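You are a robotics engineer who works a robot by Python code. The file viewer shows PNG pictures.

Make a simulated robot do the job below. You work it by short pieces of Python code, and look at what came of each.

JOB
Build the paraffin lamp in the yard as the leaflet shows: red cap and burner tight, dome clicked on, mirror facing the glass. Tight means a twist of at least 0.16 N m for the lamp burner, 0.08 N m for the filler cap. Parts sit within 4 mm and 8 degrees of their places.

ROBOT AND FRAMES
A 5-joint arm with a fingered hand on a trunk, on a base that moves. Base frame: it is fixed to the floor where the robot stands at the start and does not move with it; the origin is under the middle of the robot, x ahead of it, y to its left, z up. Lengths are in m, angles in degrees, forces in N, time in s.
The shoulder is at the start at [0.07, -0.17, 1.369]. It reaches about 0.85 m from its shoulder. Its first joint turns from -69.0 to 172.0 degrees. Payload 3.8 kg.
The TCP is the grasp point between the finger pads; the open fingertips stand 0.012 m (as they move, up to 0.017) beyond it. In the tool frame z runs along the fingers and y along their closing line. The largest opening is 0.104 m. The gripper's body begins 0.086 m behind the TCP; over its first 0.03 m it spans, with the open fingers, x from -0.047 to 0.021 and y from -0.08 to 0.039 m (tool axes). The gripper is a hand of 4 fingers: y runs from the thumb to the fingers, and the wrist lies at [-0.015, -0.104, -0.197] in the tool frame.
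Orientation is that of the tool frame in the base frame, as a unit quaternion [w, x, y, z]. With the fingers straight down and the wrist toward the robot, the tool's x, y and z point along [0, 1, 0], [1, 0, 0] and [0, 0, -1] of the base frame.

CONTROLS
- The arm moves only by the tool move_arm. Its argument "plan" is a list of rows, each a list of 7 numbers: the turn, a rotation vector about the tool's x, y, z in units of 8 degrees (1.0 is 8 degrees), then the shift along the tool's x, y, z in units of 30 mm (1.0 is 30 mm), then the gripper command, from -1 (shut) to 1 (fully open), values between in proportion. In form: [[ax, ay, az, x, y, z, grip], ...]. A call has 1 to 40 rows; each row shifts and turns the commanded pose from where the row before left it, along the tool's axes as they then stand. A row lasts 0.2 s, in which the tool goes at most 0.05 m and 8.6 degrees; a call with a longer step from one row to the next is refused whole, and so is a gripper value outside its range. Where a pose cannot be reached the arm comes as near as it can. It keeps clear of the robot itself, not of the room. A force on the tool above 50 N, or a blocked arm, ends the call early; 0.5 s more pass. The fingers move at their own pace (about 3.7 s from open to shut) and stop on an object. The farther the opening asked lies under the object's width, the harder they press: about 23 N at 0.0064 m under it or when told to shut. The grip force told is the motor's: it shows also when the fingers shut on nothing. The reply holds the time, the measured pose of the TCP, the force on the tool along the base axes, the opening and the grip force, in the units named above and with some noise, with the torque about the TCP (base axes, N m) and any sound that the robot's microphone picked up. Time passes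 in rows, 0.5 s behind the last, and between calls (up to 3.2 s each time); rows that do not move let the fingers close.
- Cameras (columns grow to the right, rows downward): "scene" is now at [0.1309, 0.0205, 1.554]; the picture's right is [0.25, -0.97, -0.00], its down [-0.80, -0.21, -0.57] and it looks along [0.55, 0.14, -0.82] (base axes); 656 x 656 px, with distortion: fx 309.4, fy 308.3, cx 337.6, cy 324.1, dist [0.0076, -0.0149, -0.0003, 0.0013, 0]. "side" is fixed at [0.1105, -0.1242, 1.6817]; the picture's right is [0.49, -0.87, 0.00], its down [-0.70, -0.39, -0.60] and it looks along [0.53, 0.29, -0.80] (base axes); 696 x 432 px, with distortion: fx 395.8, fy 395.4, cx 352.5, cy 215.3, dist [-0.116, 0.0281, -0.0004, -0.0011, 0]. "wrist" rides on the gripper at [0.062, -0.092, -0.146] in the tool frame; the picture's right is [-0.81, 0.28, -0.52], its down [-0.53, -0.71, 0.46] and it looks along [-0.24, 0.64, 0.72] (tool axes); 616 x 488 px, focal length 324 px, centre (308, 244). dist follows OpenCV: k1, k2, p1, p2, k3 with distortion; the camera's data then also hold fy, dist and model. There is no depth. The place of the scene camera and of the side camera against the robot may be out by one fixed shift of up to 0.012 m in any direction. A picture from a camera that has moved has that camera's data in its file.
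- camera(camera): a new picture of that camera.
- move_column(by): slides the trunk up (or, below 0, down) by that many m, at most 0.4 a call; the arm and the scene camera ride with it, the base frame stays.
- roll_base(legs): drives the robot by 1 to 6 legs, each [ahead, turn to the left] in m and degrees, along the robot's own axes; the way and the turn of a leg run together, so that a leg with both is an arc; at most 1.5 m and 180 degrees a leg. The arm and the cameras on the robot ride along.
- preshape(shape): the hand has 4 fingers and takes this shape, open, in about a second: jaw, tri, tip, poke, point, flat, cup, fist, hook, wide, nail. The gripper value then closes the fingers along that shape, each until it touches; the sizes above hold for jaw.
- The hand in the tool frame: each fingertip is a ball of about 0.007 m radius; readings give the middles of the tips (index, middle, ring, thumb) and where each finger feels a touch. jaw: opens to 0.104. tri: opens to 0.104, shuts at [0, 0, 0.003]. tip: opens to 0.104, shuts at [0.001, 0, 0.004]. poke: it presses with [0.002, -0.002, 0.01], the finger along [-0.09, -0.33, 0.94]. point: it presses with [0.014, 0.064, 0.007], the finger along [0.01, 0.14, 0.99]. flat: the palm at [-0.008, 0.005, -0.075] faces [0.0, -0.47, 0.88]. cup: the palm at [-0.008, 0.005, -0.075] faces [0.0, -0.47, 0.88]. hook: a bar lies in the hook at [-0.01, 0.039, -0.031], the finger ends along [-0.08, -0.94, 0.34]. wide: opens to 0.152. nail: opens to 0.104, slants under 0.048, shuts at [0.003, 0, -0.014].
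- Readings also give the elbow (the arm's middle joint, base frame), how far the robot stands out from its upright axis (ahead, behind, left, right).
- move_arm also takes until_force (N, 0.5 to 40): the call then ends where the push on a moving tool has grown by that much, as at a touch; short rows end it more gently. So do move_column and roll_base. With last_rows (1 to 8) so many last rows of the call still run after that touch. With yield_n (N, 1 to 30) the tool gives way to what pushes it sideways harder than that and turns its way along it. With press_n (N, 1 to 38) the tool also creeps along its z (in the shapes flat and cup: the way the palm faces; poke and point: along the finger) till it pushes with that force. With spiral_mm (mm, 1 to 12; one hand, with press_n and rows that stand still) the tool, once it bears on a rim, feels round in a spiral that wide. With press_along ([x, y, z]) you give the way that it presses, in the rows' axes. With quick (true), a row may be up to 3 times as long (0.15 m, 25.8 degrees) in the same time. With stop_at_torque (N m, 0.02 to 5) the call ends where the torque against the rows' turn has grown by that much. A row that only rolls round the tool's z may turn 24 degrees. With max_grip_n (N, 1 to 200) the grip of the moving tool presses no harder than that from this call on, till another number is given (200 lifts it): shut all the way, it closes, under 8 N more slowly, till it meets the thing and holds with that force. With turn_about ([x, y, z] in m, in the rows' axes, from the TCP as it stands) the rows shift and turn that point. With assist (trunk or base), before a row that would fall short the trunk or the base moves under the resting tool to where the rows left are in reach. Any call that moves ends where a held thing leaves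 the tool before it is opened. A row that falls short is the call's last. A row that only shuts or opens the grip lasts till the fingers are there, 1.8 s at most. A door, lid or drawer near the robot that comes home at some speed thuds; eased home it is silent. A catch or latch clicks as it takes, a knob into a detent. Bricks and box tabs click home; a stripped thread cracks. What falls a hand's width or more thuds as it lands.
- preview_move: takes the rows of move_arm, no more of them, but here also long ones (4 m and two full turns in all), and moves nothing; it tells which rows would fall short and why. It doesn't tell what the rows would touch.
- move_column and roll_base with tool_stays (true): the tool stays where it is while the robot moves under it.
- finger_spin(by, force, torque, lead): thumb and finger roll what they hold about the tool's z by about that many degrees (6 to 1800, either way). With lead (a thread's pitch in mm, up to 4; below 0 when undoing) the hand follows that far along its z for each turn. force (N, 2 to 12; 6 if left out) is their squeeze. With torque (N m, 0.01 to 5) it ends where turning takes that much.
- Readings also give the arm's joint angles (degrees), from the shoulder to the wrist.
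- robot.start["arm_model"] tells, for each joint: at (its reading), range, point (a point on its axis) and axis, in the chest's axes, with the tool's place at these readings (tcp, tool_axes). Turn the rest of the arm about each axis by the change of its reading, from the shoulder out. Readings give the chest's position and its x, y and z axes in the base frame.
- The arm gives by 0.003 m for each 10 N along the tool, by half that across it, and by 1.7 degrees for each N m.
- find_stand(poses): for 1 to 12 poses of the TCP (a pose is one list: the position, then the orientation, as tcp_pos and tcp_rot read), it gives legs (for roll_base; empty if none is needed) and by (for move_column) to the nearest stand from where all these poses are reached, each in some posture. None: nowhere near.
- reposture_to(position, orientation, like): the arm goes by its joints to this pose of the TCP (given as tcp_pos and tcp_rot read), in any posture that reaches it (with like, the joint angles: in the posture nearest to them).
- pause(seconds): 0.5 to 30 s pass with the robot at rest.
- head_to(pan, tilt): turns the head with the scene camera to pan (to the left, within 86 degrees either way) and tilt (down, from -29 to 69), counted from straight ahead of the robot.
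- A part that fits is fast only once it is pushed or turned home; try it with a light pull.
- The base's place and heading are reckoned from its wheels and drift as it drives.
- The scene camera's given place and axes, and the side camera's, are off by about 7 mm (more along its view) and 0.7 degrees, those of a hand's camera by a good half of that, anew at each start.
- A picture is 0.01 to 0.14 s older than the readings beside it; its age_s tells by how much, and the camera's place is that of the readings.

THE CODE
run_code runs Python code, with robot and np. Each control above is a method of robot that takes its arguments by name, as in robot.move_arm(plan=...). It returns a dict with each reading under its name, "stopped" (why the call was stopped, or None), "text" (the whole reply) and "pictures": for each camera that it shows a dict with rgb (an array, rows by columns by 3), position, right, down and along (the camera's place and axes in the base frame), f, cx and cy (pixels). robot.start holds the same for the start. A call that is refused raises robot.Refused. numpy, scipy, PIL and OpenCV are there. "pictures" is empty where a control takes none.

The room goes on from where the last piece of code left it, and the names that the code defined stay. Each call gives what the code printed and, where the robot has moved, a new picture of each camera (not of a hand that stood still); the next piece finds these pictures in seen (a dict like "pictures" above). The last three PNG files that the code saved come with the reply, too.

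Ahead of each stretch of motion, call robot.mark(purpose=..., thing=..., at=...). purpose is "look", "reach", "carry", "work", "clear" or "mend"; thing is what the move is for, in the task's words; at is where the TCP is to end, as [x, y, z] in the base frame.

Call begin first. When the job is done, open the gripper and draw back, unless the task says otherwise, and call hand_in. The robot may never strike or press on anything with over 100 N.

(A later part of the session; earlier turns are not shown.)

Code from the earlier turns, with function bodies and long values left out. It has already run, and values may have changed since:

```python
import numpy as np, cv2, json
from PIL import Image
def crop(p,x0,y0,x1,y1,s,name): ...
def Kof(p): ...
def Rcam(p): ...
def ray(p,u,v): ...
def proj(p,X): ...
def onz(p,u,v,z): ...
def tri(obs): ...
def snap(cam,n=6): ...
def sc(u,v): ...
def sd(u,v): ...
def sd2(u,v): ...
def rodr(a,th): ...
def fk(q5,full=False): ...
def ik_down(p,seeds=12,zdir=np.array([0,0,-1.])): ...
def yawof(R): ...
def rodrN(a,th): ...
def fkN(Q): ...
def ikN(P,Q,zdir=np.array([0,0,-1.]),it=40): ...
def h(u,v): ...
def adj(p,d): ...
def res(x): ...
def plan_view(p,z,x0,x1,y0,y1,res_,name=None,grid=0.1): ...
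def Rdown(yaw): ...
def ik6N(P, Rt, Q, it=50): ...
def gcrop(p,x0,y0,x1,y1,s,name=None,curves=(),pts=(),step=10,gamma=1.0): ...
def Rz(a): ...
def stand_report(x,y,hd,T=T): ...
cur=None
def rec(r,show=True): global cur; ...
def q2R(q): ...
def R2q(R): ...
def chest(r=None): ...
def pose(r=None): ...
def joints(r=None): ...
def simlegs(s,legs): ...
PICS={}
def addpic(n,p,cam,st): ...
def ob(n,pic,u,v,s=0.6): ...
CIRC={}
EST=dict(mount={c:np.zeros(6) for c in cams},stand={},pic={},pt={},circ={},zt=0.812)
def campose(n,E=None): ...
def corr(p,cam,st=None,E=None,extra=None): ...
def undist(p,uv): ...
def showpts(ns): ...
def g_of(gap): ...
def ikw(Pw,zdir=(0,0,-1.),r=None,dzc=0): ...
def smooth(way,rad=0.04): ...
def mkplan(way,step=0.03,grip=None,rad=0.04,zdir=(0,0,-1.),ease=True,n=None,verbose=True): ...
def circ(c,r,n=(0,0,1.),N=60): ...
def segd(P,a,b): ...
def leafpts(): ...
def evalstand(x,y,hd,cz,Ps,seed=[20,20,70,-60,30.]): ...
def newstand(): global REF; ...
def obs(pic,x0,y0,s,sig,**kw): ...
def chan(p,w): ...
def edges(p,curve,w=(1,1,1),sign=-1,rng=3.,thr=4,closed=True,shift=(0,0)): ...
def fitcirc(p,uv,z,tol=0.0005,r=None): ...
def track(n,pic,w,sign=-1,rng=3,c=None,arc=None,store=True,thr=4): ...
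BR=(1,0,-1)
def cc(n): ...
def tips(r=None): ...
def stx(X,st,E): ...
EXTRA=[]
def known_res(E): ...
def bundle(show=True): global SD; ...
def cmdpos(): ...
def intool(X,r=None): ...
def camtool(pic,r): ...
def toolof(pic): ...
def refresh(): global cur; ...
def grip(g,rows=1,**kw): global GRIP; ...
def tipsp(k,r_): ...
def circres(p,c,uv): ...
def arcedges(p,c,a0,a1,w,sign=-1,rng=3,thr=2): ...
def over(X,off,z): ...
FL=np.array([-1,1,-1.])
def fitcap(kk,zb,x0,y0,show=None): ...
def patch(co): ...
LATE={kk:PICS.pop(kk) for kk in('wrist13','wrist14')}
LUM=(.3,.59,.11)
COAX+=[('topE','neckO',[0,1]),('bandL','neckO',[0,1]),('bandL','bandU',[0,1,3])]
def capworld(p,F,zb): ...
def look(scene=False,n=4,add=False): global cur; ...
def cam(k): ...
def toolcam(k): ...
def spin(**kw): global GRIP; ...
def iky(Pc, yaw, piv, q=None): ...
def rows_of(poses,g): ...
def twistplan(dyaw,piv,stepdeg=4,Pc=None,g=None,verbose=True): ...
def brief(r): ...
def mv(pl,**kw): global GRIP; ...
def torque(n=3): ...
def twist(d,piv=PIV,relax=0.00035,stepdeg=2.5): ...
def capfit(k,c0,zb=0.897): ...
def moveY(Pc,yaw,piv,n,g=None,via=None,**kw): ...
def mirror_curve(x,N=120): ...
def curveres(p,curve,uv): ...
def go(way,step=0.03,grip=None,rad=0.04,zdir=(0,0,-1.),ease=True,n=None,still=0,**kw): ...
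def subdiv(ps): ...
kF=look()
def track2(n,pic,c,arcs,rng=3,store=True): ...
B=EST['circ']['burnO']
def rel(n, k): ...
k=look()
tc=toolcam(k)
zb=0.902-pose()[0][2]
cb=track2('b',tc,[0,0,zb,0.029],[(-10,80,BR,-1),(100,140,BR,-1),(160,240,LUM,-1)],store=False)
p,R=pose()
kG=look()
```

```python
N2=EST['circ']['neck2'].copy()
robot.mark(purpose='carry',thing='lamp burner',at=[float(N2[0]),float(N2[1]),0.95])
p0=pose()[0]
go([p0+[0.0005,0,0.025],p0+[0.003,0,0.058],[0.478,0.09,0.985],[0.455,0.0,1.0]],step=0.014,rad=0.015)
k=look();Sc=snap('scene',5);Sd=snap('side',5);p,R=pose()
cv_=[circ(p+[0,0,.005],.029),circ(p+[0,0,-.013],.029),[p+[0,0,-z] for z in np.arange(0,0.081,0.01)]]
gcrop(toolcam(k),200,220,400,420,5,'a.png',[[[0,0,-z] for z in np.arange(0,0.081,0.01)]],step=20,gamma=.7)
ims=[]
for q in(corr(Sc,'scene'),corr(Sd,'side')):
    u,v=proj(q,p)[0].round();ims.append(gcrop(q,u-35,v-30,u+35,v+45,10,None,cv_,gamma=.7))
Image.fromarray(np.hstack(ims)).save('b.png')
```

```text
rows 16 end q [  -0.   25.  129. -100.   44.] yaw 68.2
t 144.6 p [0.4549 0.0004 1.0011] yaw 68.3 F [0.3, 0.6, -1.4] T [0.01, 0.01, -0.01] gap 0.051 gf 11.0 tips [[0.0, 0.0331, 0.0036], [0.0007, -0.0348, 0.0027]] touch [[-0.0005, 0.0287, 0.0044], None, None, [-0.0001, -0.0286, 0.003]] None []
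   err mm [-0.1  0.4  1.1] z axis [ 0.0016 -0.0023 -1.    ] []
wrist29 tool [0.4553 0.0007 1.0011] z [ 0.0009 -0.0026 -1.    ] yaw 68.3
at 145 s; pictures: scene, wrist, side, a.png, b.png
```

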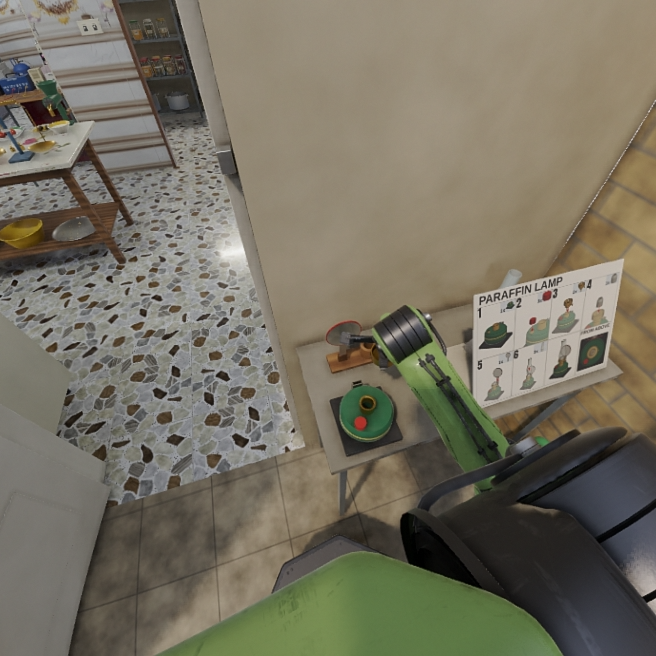

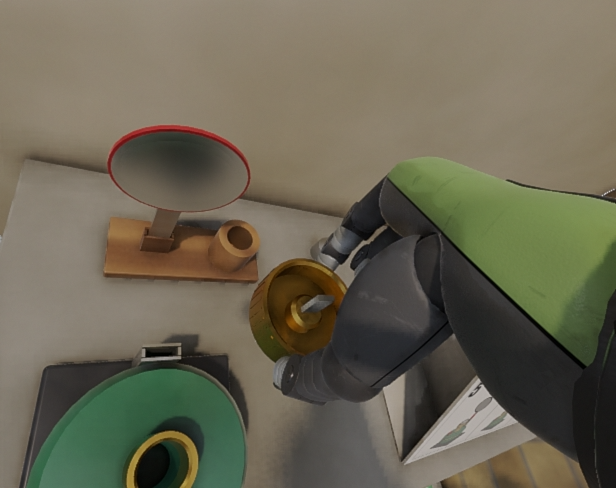

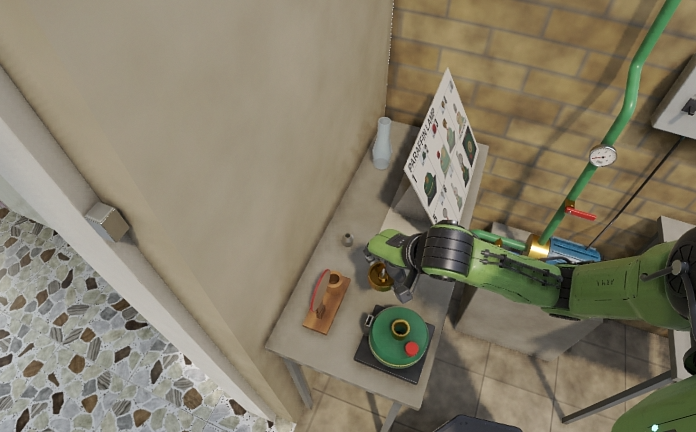

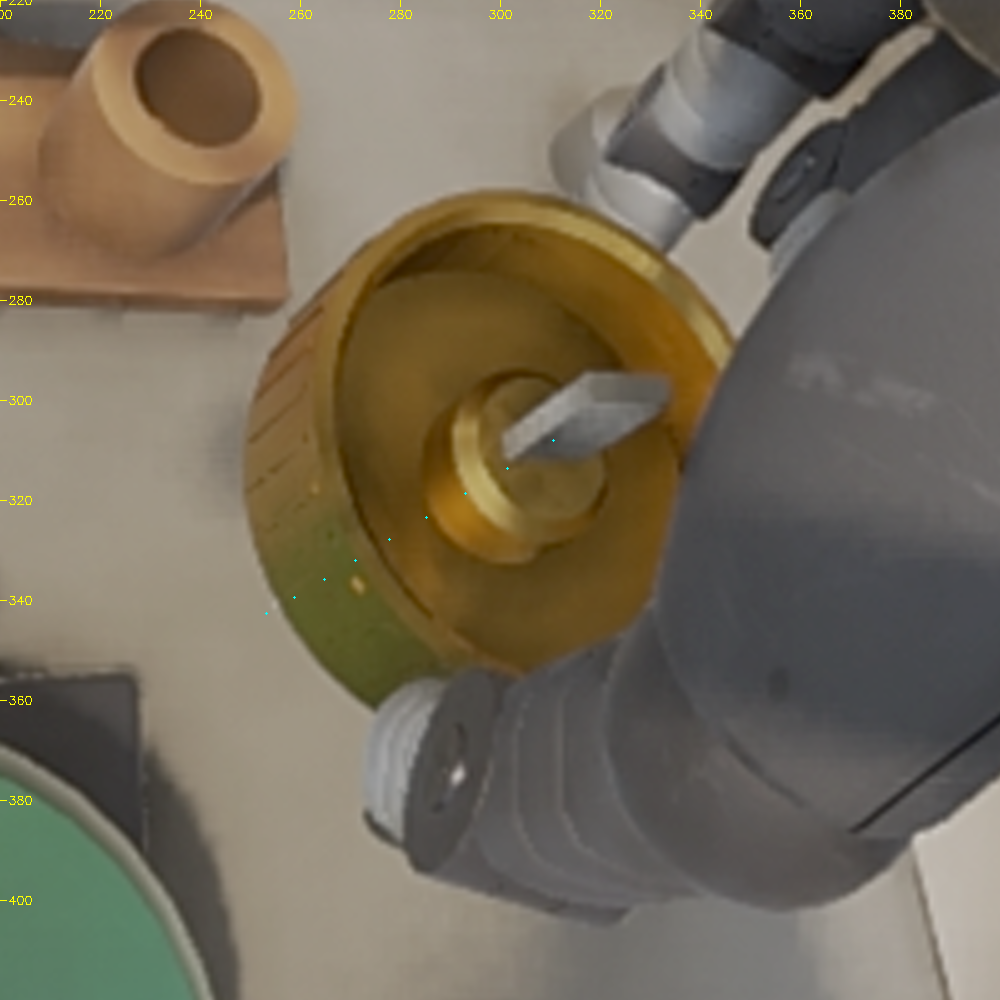

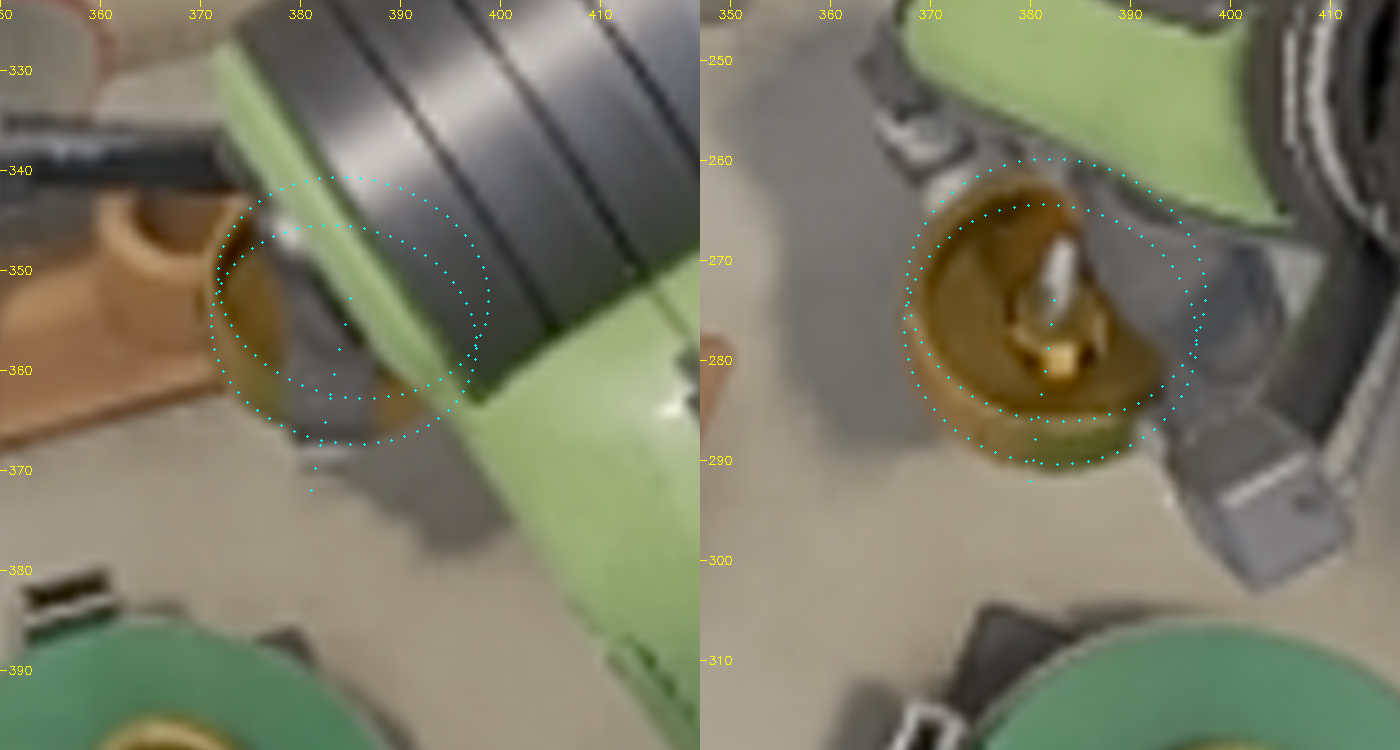

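```python
PICS[k]=LATE[k];obs(k,0,0,1,1.5,woodNR=(103.5,272),woodNL=(110,217),woodFR=(257.6,280),tabNL=(25,159),leafBL=(404,463.5))
track2('neck2',k,N2,[(-20,200,(1,0,0),-1)],rng=5)
for z in(0.865,0.87,0.875): track2('hold',k,[*onz(cam(k),239.5,237,z),0.0135],[(0,360,LUM,1)],store=False)
bundle();N2=EST['circ']['neck2'].copy();print(rel('neck2',k),rel('neck2',kF))
def burner_in_hand(k,z0,x0=(0,0),show=None):
    tc=toolcam(k);c=np.array([x0[0],x0[1],z0,0.029])
    c=track2('rim',tc,c,[(25,140,LUM,1),(165,235,LUM,0)],store=False,rng=2.5)
    if show: gcrop(tc,230,240,370,380,7,show,[circ(c[:3],c[3]),circ(c[:3]-[0,0,.018],c[3]),circ(c[:3]-[0,0,.015],0.0105,N=30),circ(c[:3]-[0,0,.0045],0.0083,N=30)],step=20,gamma=.7)
    return c
cb=burner_in_hand(k,0.005,(-0.0015,0),'a.png')
```

```text
neck2 [ 0.407  -0.0714  0.9205  0.0181] 54
  hold [0.458  0.1226 0.865  0.0139] 89
  hold [0.4563 0.1193 0.87   0.0137] 89
  hold [0.4547 0.1161 0.875  0.0134] 89
cost 80.0 zt 0.8199 (0.5) stand {0: array([-0.0152,  0.0014,  0.9848]), 1: array([ 0.0007,  0.0003, -0.0588])} 
mount {'scene': array([ 0.01  ,  0.0066,  0.0026,  0.0493, -0.3608, -0.25  ]), 'side': array([ 0.006 , -0.0022, -0.0019,  0.152 ,  0.3336,  0.2088]), 'wrist': array([-0.0017, -0.0008,  0.0038,  0.191 , -0.1551, -0.0126])} 
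bad [('scene0', 'plateNR', [0.1, 1.8]), ('side0', 'tabNL', [-0.3, -1.6]), ('wrist11', 'topE', 0.52)]
 circ neckO [ 0.3993 -0.0701  0.9205  0.0182] [0.8 0.8 1.1 0.1]
 circ fillO [ 0.3737 -0.1062  0.9058  0.0079] [0.8 0.9 0.9 0.1]
 circ burnO [0.4567 0.1201 0.9017 0.029 ] [1.  1.1 1.7 0.2]
 circ domeT [0.5871 0.158  0.853  0.0095] [1.1 0.8 2.  0.1]
 circ fillI [ 0.3738 -0.1061  0.9064  0.0055] [0.8 0.9 0.9 0.1]
 circ topE [ 0.3993 -0.0701  0.8956  0.0559] [0.8 0.8 0.7 0.2]
 circ neck2 [ 0.4069 -0.0713  0.9205  0.0181] [1.  0.9 1.1 0.1]
[ 0.4069 -0.0714  0.9206] [ 0.4068 -0.0712  0.9201]
  rim [-0.0001 -0.001   0.005   0.0281] 30
at 145 s; pictures: a.png
```

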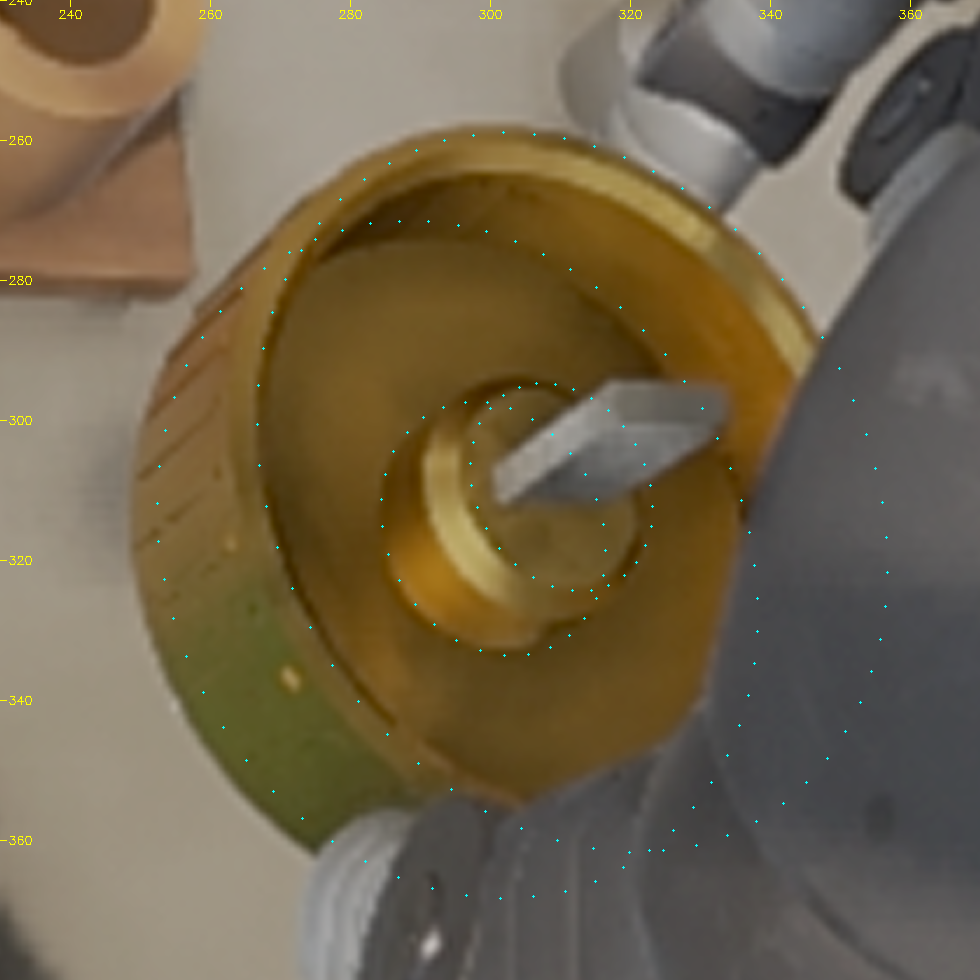

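```python
boff=np.array([0.0005,-0.0012,0])
go([over(N2,boff,1.003),over(N2,boff,0.972)],step=0.015,rad=0.008)
k=look();tg=over(N2,boff,0.946);print(tg,pose()[0])
c_=track2('topE',k,[N2[0],N2[1],0.8956,0.0559],[(130,270,LUM,0)],store=False)
c_=capfit(k,[0.3838,-0.1095])
gcrop(cam(k),170,230,380,440,5,'a.png',[cc('neck2'),circ([N2[0],N2[1],0.8956],0.0559)],step=20,gamma=.7);
```

```text
rows 10 end q [-14.  17. 137. -89.  28.] yaw 86.7
t 147.0 p [ 0.4068 -0.0694  0.9713] yaw 86.7 F [0.0, -0.9, -0.4] T [-0.02, 0.01, 0.02] gap 0.051 gf 11.0 tips [[0.0, 0.0331, 0.0036], [0.0007, -0.0348, 0.0027]] touch [[0.0003, 0.0276, 0.0042], None, None, [-0.0008, -0.0289, 0.003]] None []
   err mm [-0.7  0.7 -0.7] z axis [ 0.0019 -0.0021 -1.    ] []
wrist30 tool [ 0.4071 -0.0707  0.9712] z [ 0.0015 -0.0026 -1.    ] yaw 86.7
[ 0.4075 -0.0701  0.946 ] [ 0.4071 -0.0707  0.9712]
  topE [ 0.4066 -0.0718  0.8956  0.0556] 19
cap [ 0.3831 -0.1092  0.0158  0.0125] 0.1
at 147 s; pictures: scene, wrist, side, a.png
```

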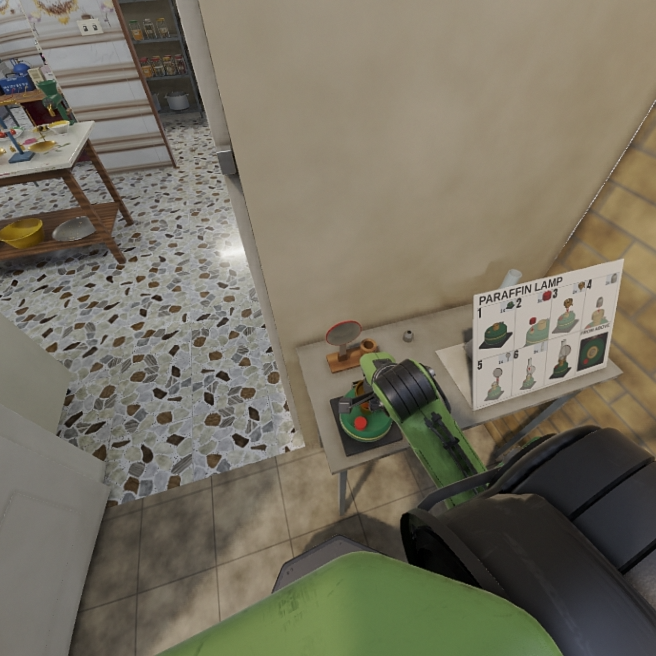

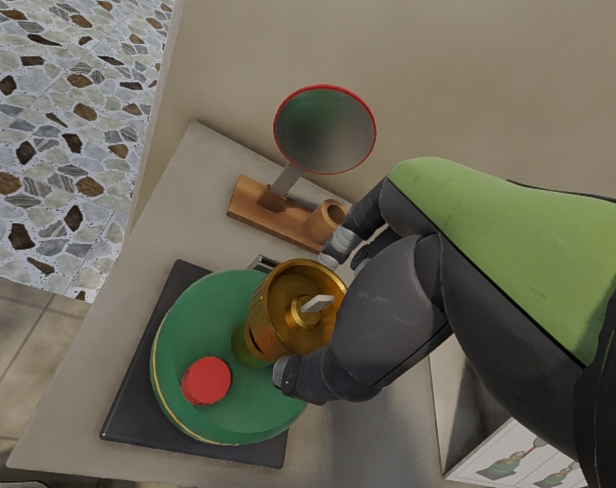

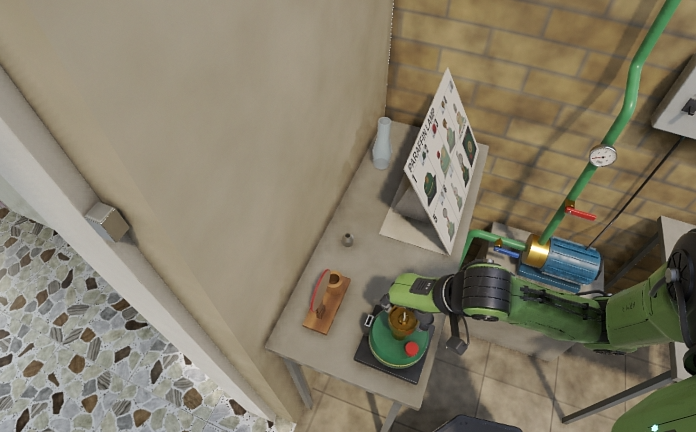

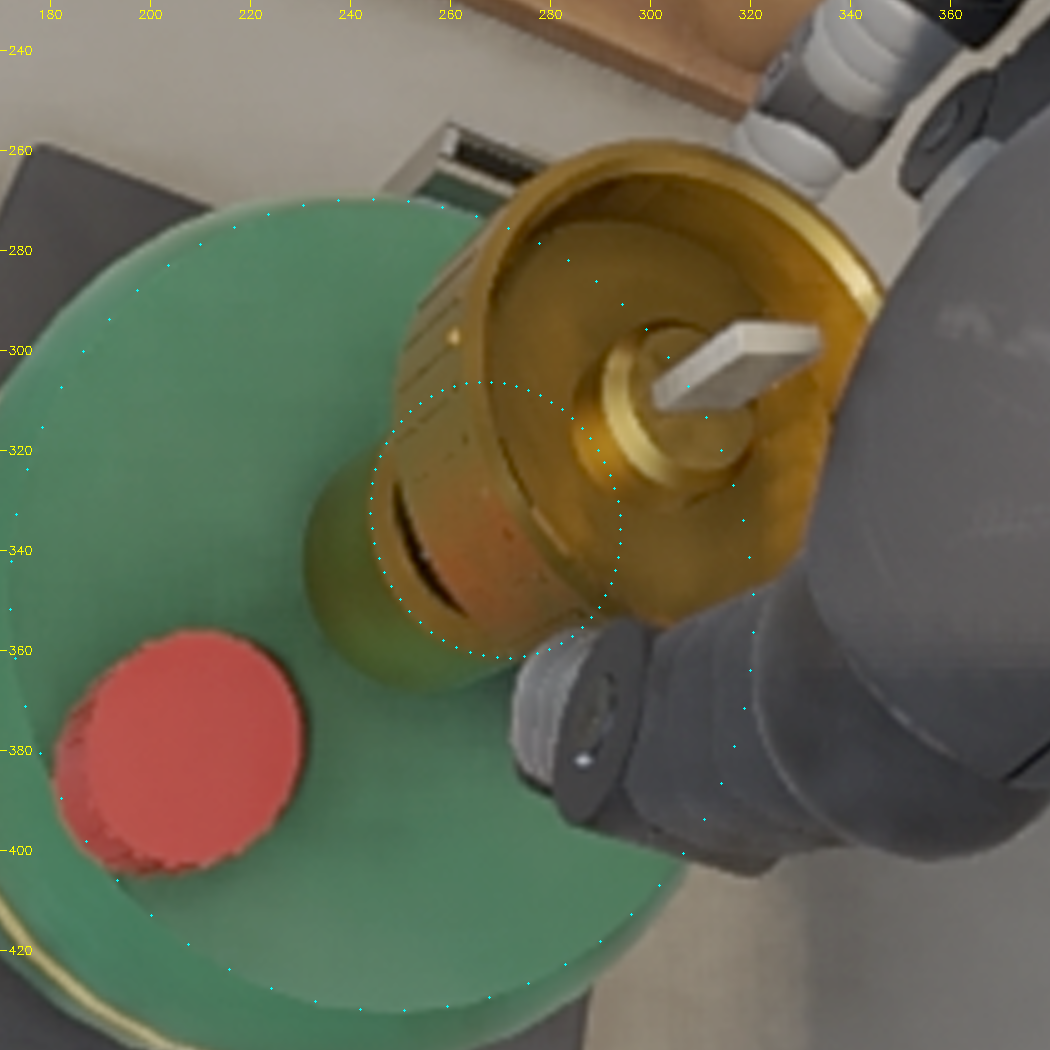

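```python
go([[0.4073,-0.0704,0.944]],step=0.002,ease=False,until_force=2.5,still=2,last_rows=2)
k=look();cb=burner_in_hand(k,0.005,(-0.001,-0.001),'a.png')
```

```text
rows 14 end q [-16.  16. 133. -82.  27.] yaw 88.3
t 150.3 p [ 0.4083 -0.0695  0.9534] yaw 87.8 F [0.99, 0.39, -1.82] T [0.03, 0.0, 0.04] gap 0.051 gf 11.6 tips [[0.0, 0.0331, 0.0036], [-0.0001, -0.0327, 0.0031]] touch [[0.0006, 0.0297, 0.004], None, None, [0.0, -0.0289, 0.0026]] None []
   err mm [1.  0.9 9.4] z axis [-0.0019  0.004  -1.    ] ['a touch in row 12; it went on from row 15']
wrist31 tool [ 0.4082 -0.0697  0.9529] z [-0.0011  0.0036 -1.    ] yaw 87.9
  rim [-0.001  -0.0011  0.005   0.0289] 28
at 150 s; pictures: scene, wrist, side, a.png
```

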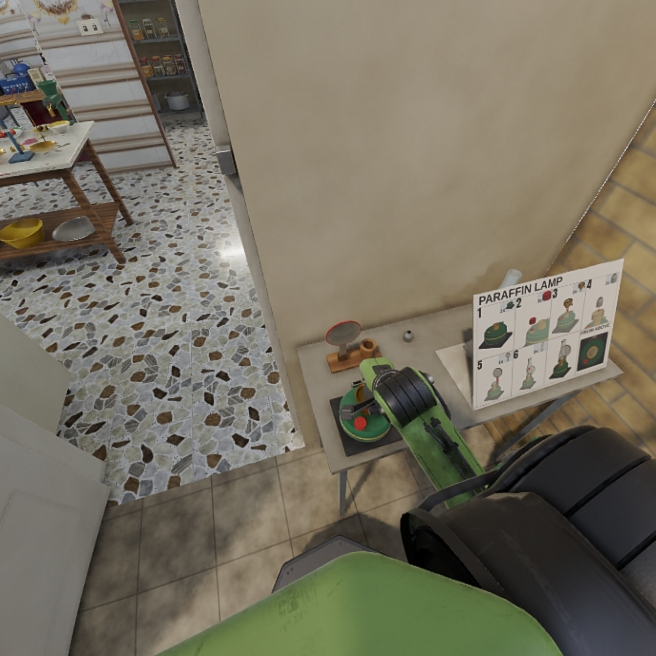

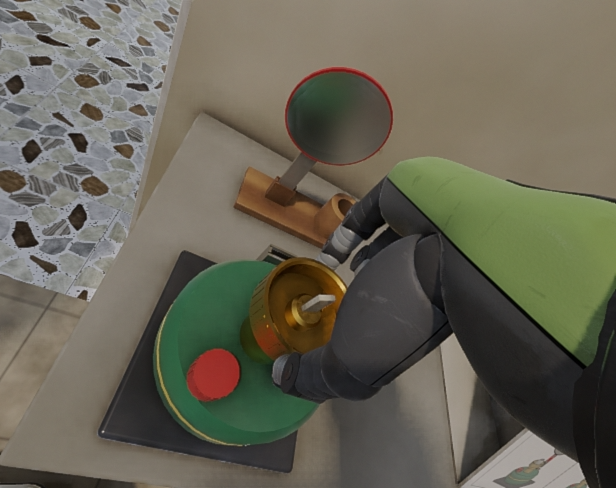

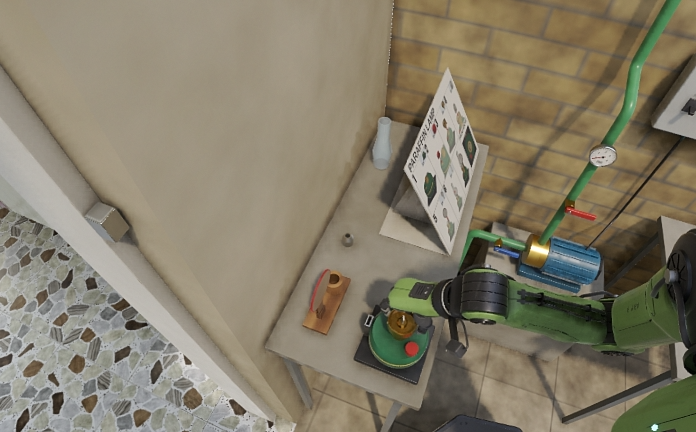

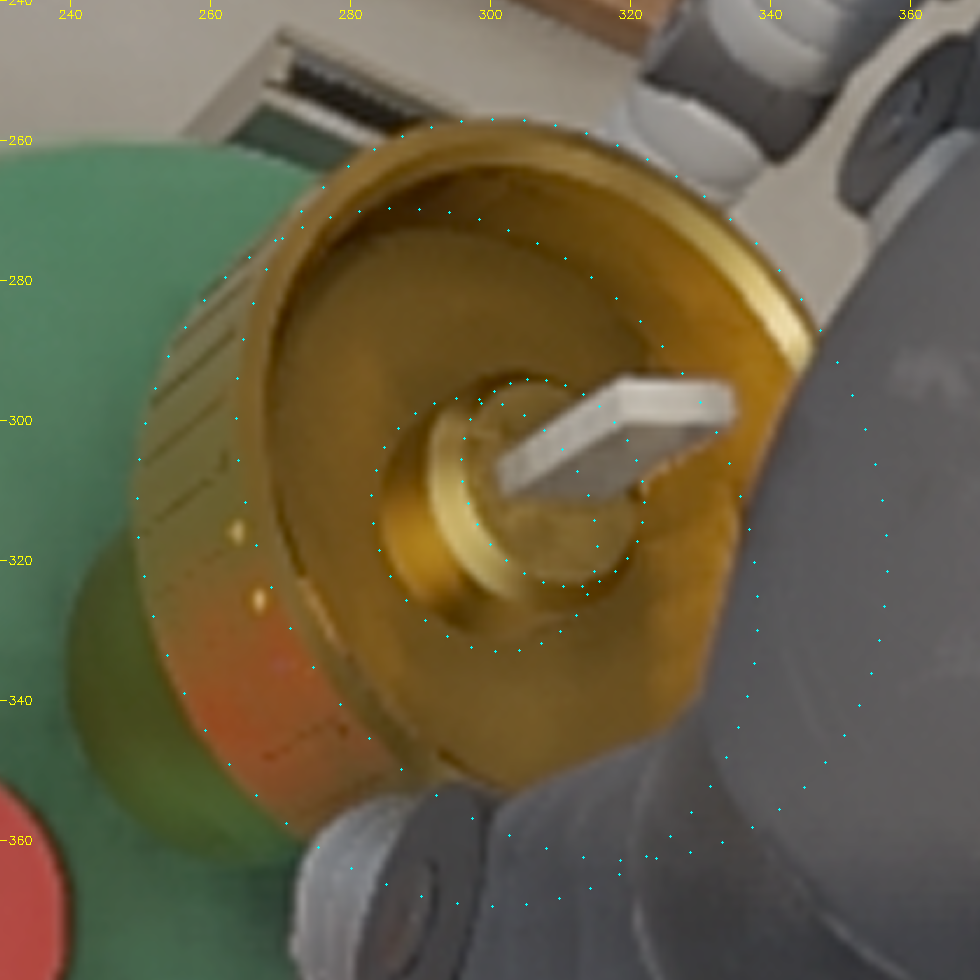

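```python
robot.mark(purpose='work',thing='lamp burner',at=[0.408,-0.07,0.949])
spin(by=360,force=7,torque=0.19,lead=3.0)
k=look();cb=burner_in_hand(k,0.005,(-0.001,-0.001),'a.png');c_=capfit(k,[0.3838,-0.1095])
```

```text
t: 174.7 | tcp_pos: [0.4087, -0.0717, 0.9503] | tcp_rot: [-0.001, 0.019, 1.0, 0.002] | wrist_force: [0.3, 0.3, 0.1] | ft_torque: [-0.01, -0.01, 0.02] | finger_gap: 0.0676 | gripper_force: 0.0 | shape: tip | fingertips: [[0.0061, 0.037, 0.0033], [-0.0075, -0.0035, -0.0531], [-0.0253, -0.0053, -0.0589], [-0.0061, -0.0365, 0.003]] | joint angles: [-16.1, 16.6, 0.0, 134.1, 0.0, -83.2, 27.1] | robot x, y, heading: [0.2846, -0.4967, 105.3] | chest position: [0.2821, -0.4937, 1.3692] | head pan, tilt: [-25.0, 50.0] | fingers rolled: 358.0 | strokes: 12
   stopped: None
wrist32 tool [ 0.4081 -0.0711  0.9501] z [-0.0023  0.0031 -1.    ] yaw 87.9
  rim [-0.0006 -0.0002  0.005   0.0289] 25
cap [ 0.3835 -0.1094  0.0158  0.0124] 0.07
at 175 s; pictures: scene, wrist, side, a.png
```

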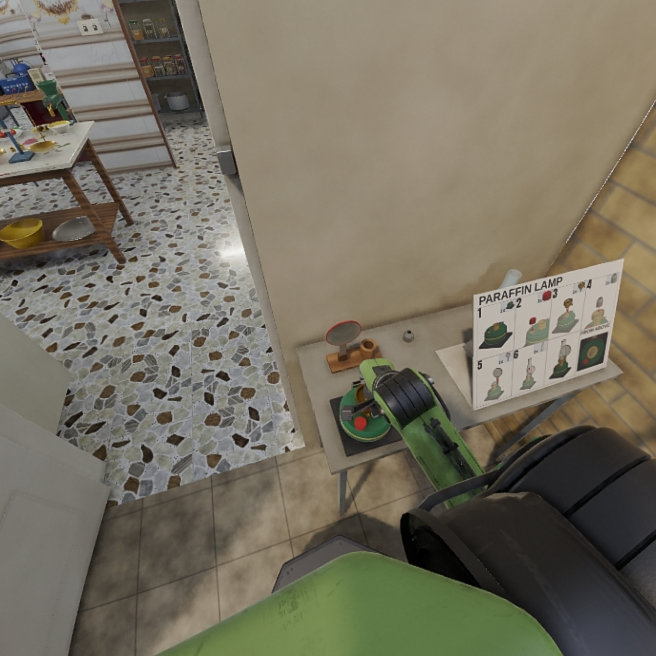

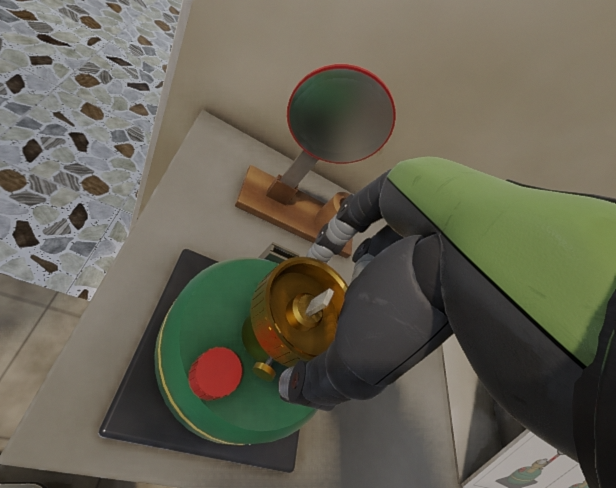

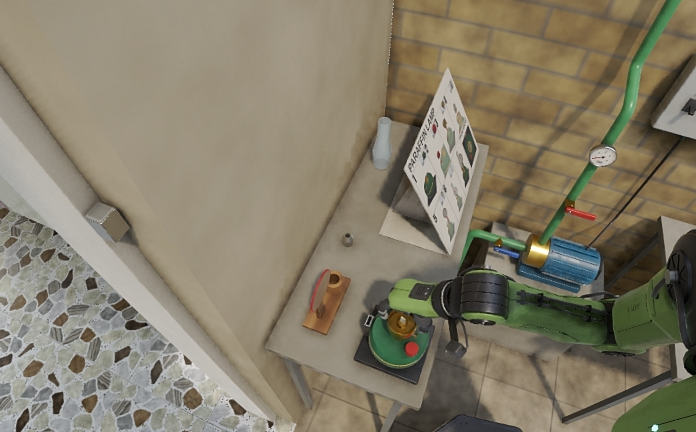

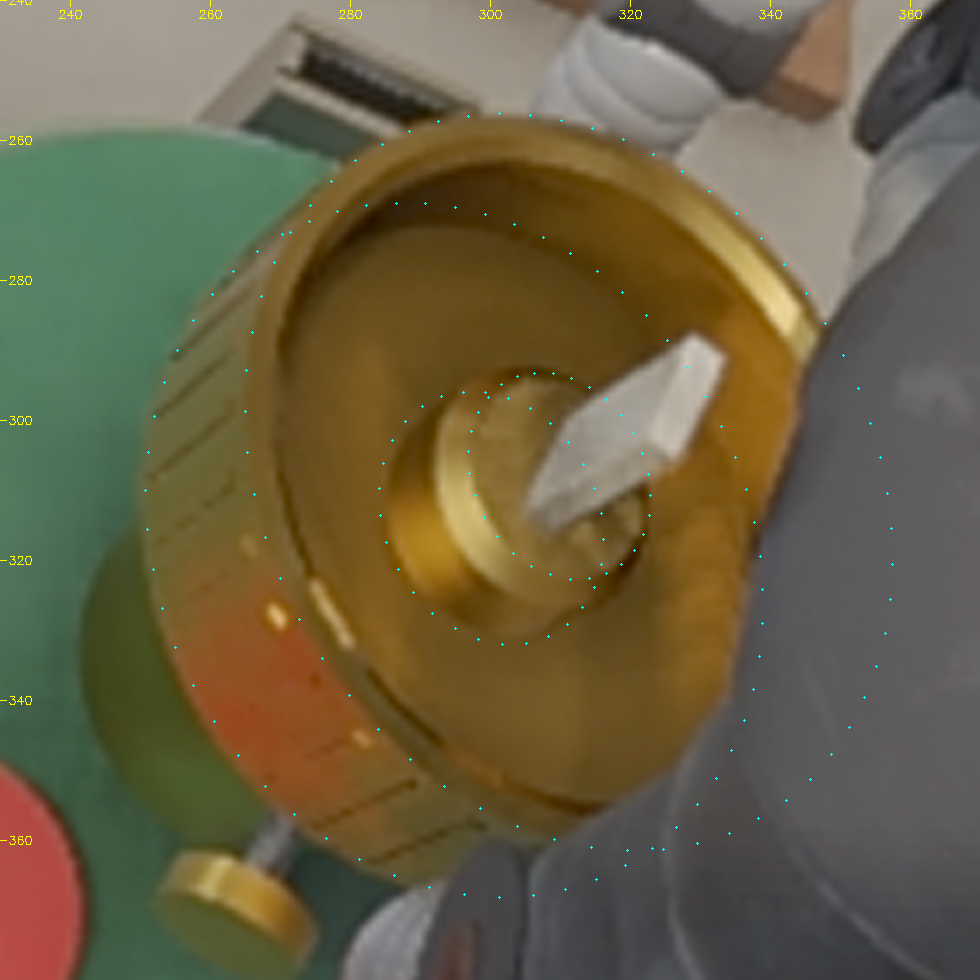

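```python
tc=toolcam(k);print('knob',onz(tc,263.5,371,-0.020))
spin(by=90,force=7,torque=0.19,lead=2.0)
k=look();cb=burner_in_hand(k,0.005,(-0.001,-0.001),'a.png');c_=capfit(k,[0.3838,-0.1095])
```

```text
knob [-0.0057 -0.0347 -0.02  ]
t: 185.9 | tcp_pos: [0.409, -0.0697, 0.9498] | tcp_rot: [-0.001, 0.019, 1.0, 0.002] | wrist_force: [-0.1, -0.5, -0.4] | mean force: [0.0, 0.67, -0.16] | ft_torque: [-0.01, 0.01, 0.02] | finger_gap: 0.0685 | gripper_force: 0.2 | shape: tip | fingertips: [[0.0072, 0.0379, 0.0039], [-0.0091, -0.0022, -0.0507], [-0.025, -0.0064, -0.0596], [-0.0072, -0.0371, 0.0044]] | joint angles: [-16.2, 16.6, 0.0, 133.9, 0.0, -83.0, 27.1] | robot x, y, heading: [0.2846, -0.4967, 105.3] | chest position: [0.2821, -0.4936, 1.3692] | head pan, tilt: [-25.0, 50.0] | fingers rolled: 90.0 | strokes: 4
   stopped: None
wrist33 tool [ 0.4087 -0.0702  0.9497] z [-0.0009  0.0028 -1.    ] yaw 87.9
  rim [-0.0005 -0.0004  0.005   0.0292] 32
cap [ 0.3841 -0.1085  0.0158  0.0125] 0.12
at 186 s; pictures: scene, wrist, side, a.png
```

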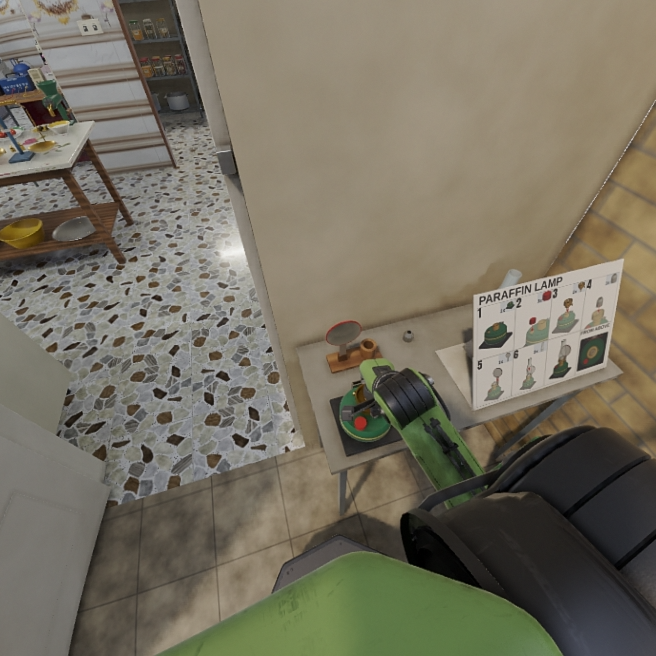

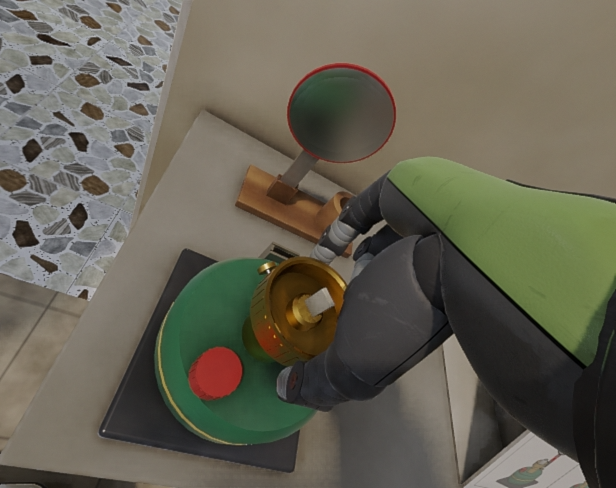

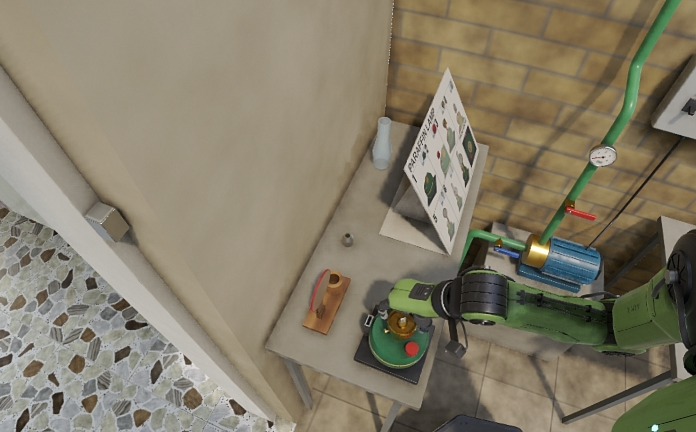

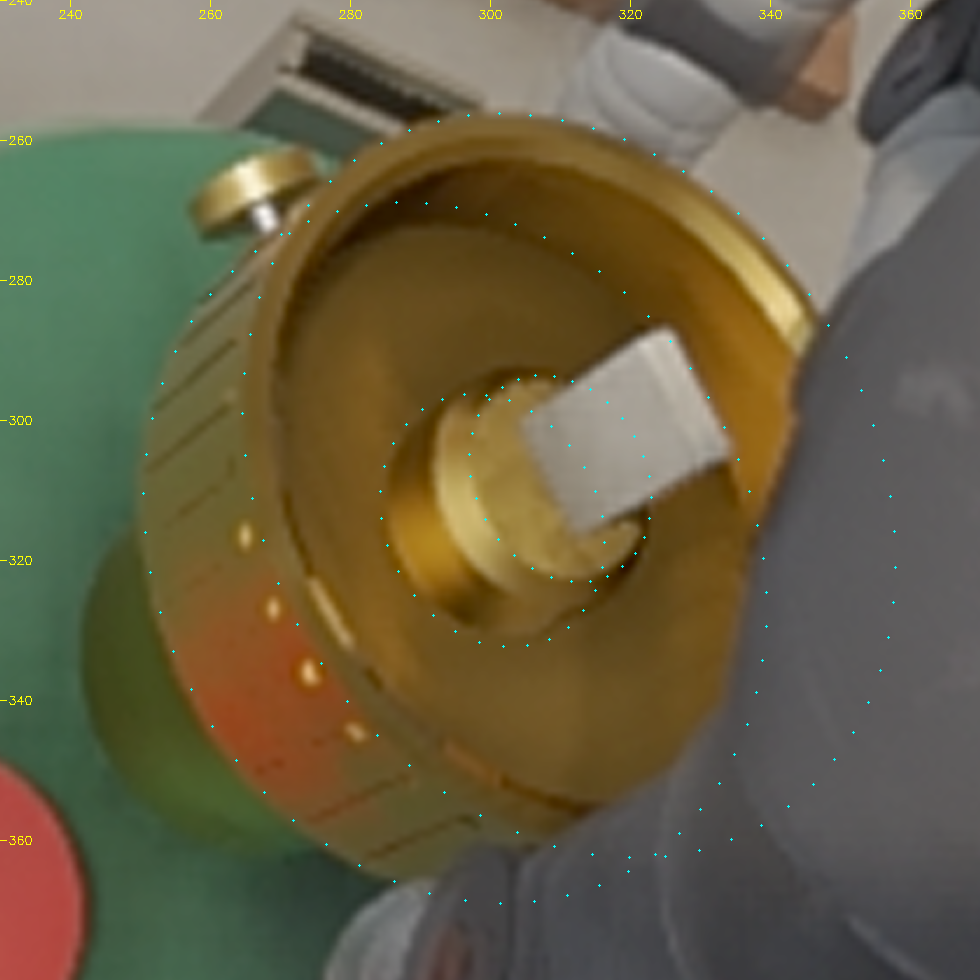

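```python
spin(by=540,force=8,torque=0.19,lead=1.8)
k=look();cb=burner_in_hand(k,0.005,(-0.001,-0.001),'a.png');c_=capfit(k,[0.3838,-0.1095])
```

```text
t: 211.0 | tcp_pos: [0.4085, -0.0702, 0.9489] | tcp_rot: [-0.001, 0.018, 1.0, 0.002] | wrist_force: [0.9, 0.2, 0.6] | mean force: [0.04, 0.51, -0.02] | ft_torque: [-0.01, 0.0, 0.0] | finger_gap: 0.0633 | gripper_force: 0.0 | shape: tip | fingertips: [[-0.002, 0.0376, 0.0041], [-0.0091, -0.0022, -0.0507], [-0.0253, -0.0064, -0.0591], [0.0016, -0.0384, 0.0038]] | joint angles: [-16.3, 16.5, 0.0, 133.7, 0.0, -82.6, 27.1] | robot x, y, heading: [0.2846, -0.4967, 105.3] | chest position: [0.282, -0.4937, 1.3692] | head pan, tilt: [-25.0, 50.0] | fingers rolled: 348.0 | strokes: 11 | stopped: the twist at the wrist rose to the torque asked for
   stopped: the twist at the wrist rose to the torque asked for
wrist34 tool [ 0.4084 -0.0707  0.9486] z [-0.0019  0.0031 -1.    ] yaw 87.9
  rim [-0.0005 -0.0003  0.005   0.0289] 27
cap [ 0.3843 -0.1088  0.0158  0.0125] 0.11
at 211 s; pictures: scene, wrist, side, a.png
```

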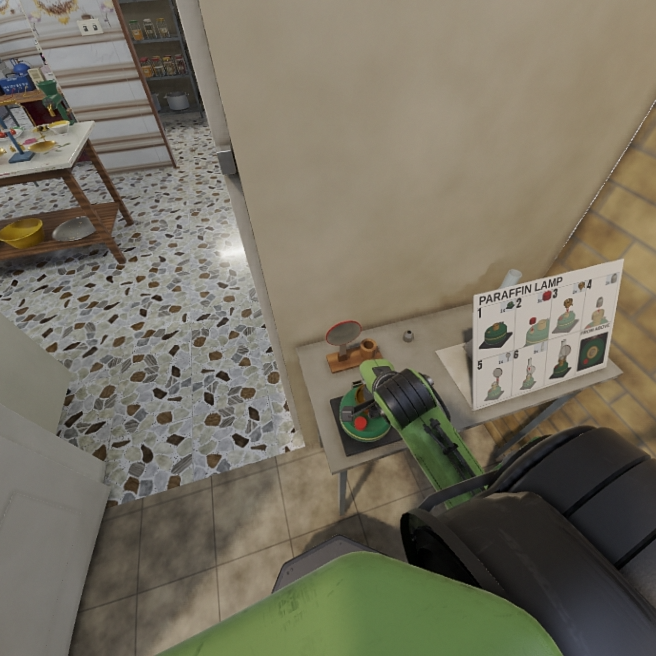

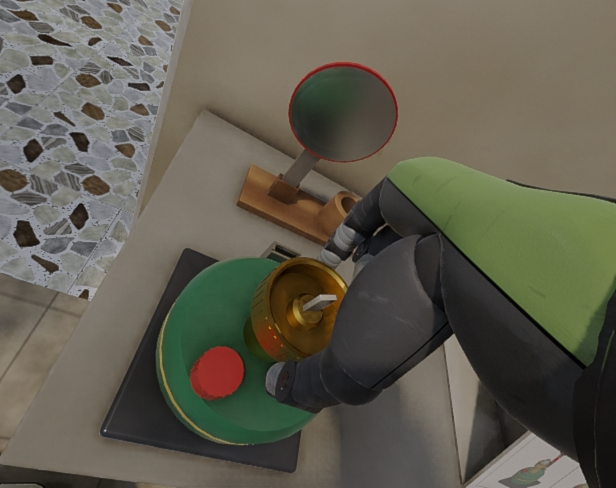

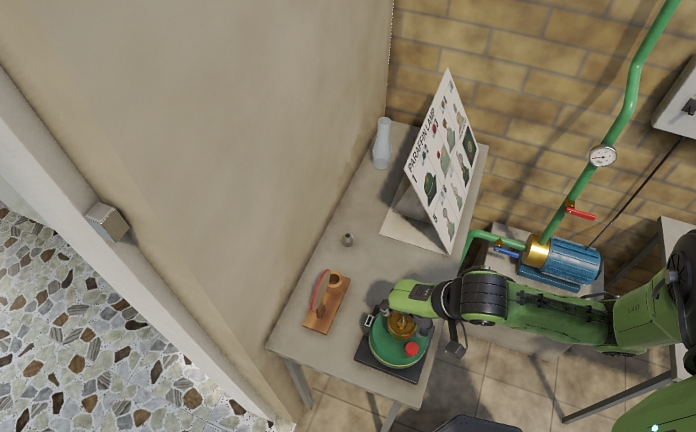

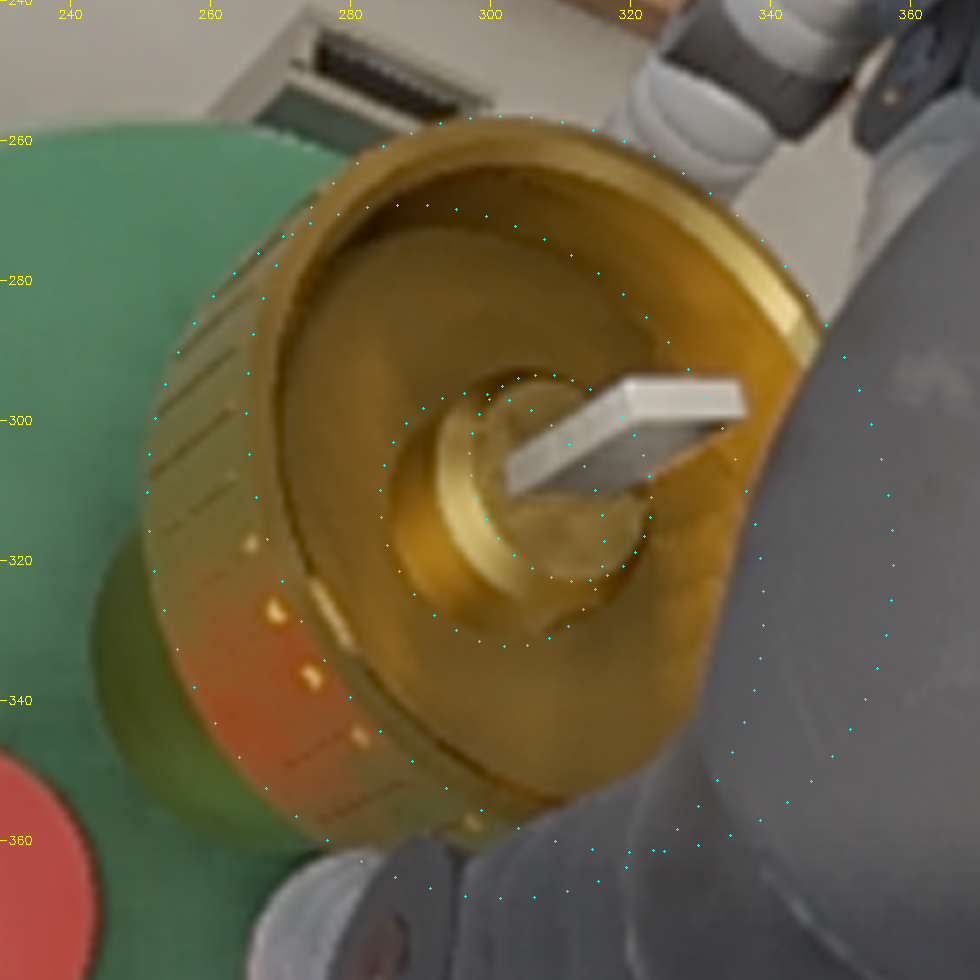

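```python
mv([[0,0,0,0,0,0,-1]]*2,max_grip_n=13)
for i in range(4):
    r=twist(-3 if i else -4,[0,0.0005,0.0037],relax=0,stepdeg=1.5)
    if r['stopped'] or r['ft_torque'][2]>0.2 or np.linalg.norm(r['mean force'])>5: break
torque(3);k=look();cb=burner_in_hand(k,0.005,(-0.001,-0.001),'a.png')
```

```text
t 212.5 p [ 0.409  -0.0697  0.9487] yaw 87.8 F [0.08, 0.26, -0.02] T [0.02, 0.02, -0.01] gap 0.0511 gf 13.1 tips [[0.0006, 0.0321, 0.0043], [0.0, -0.0327, 0.0032]] touch [[0.0008, 0.0289, 0.0041], None, None, [0.0004, -0.0282, 0.003]] None []
t 213.6 p [ 0.4083 -0.0698  0.9486] yaw 83.9 F [0.19, -0.15, 0.89] T [0.04, -0.02, 0.12] gap 0.0508 gf 13.1 tips [[0.0013, 0.0327, 0.004], [-0.0028, -0.0335, 0.003]] touch [[0.0, 0.0288, 0.0044], None, None, [-0.0018, -0.0279, 0.0027]] None []
t 214.5 p [ 0.4082 -0.0699  0.9485] yaw 81.5 F [0.57, 0.72, 0.73] T [0.03, 0.0, 0.31] gap 0.051 gf 12.4 tips [[0.0013, 0.0327, 0.004], [-0.0029, -0.0335, 0.0028]] touch [[0.0006, 0.0298, 0.0038], None, None, [-0.0017, -0.0287, 0.0031]] None []
torque mean [ 0.028 -0.005  0.335] z [0.31 0.37 0.33 0.33] force [1.31 1.39 1.16]
wrist35 tool [ 0.4067 -0.0709  0.9481] z [-0.0818  0.0133 -0.9966] yaw 81.6
  rim [ 0.002  -0.0034  0.005   0.0321] 24
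at 216 s; pictures: scene, wrist, side, a.png
```

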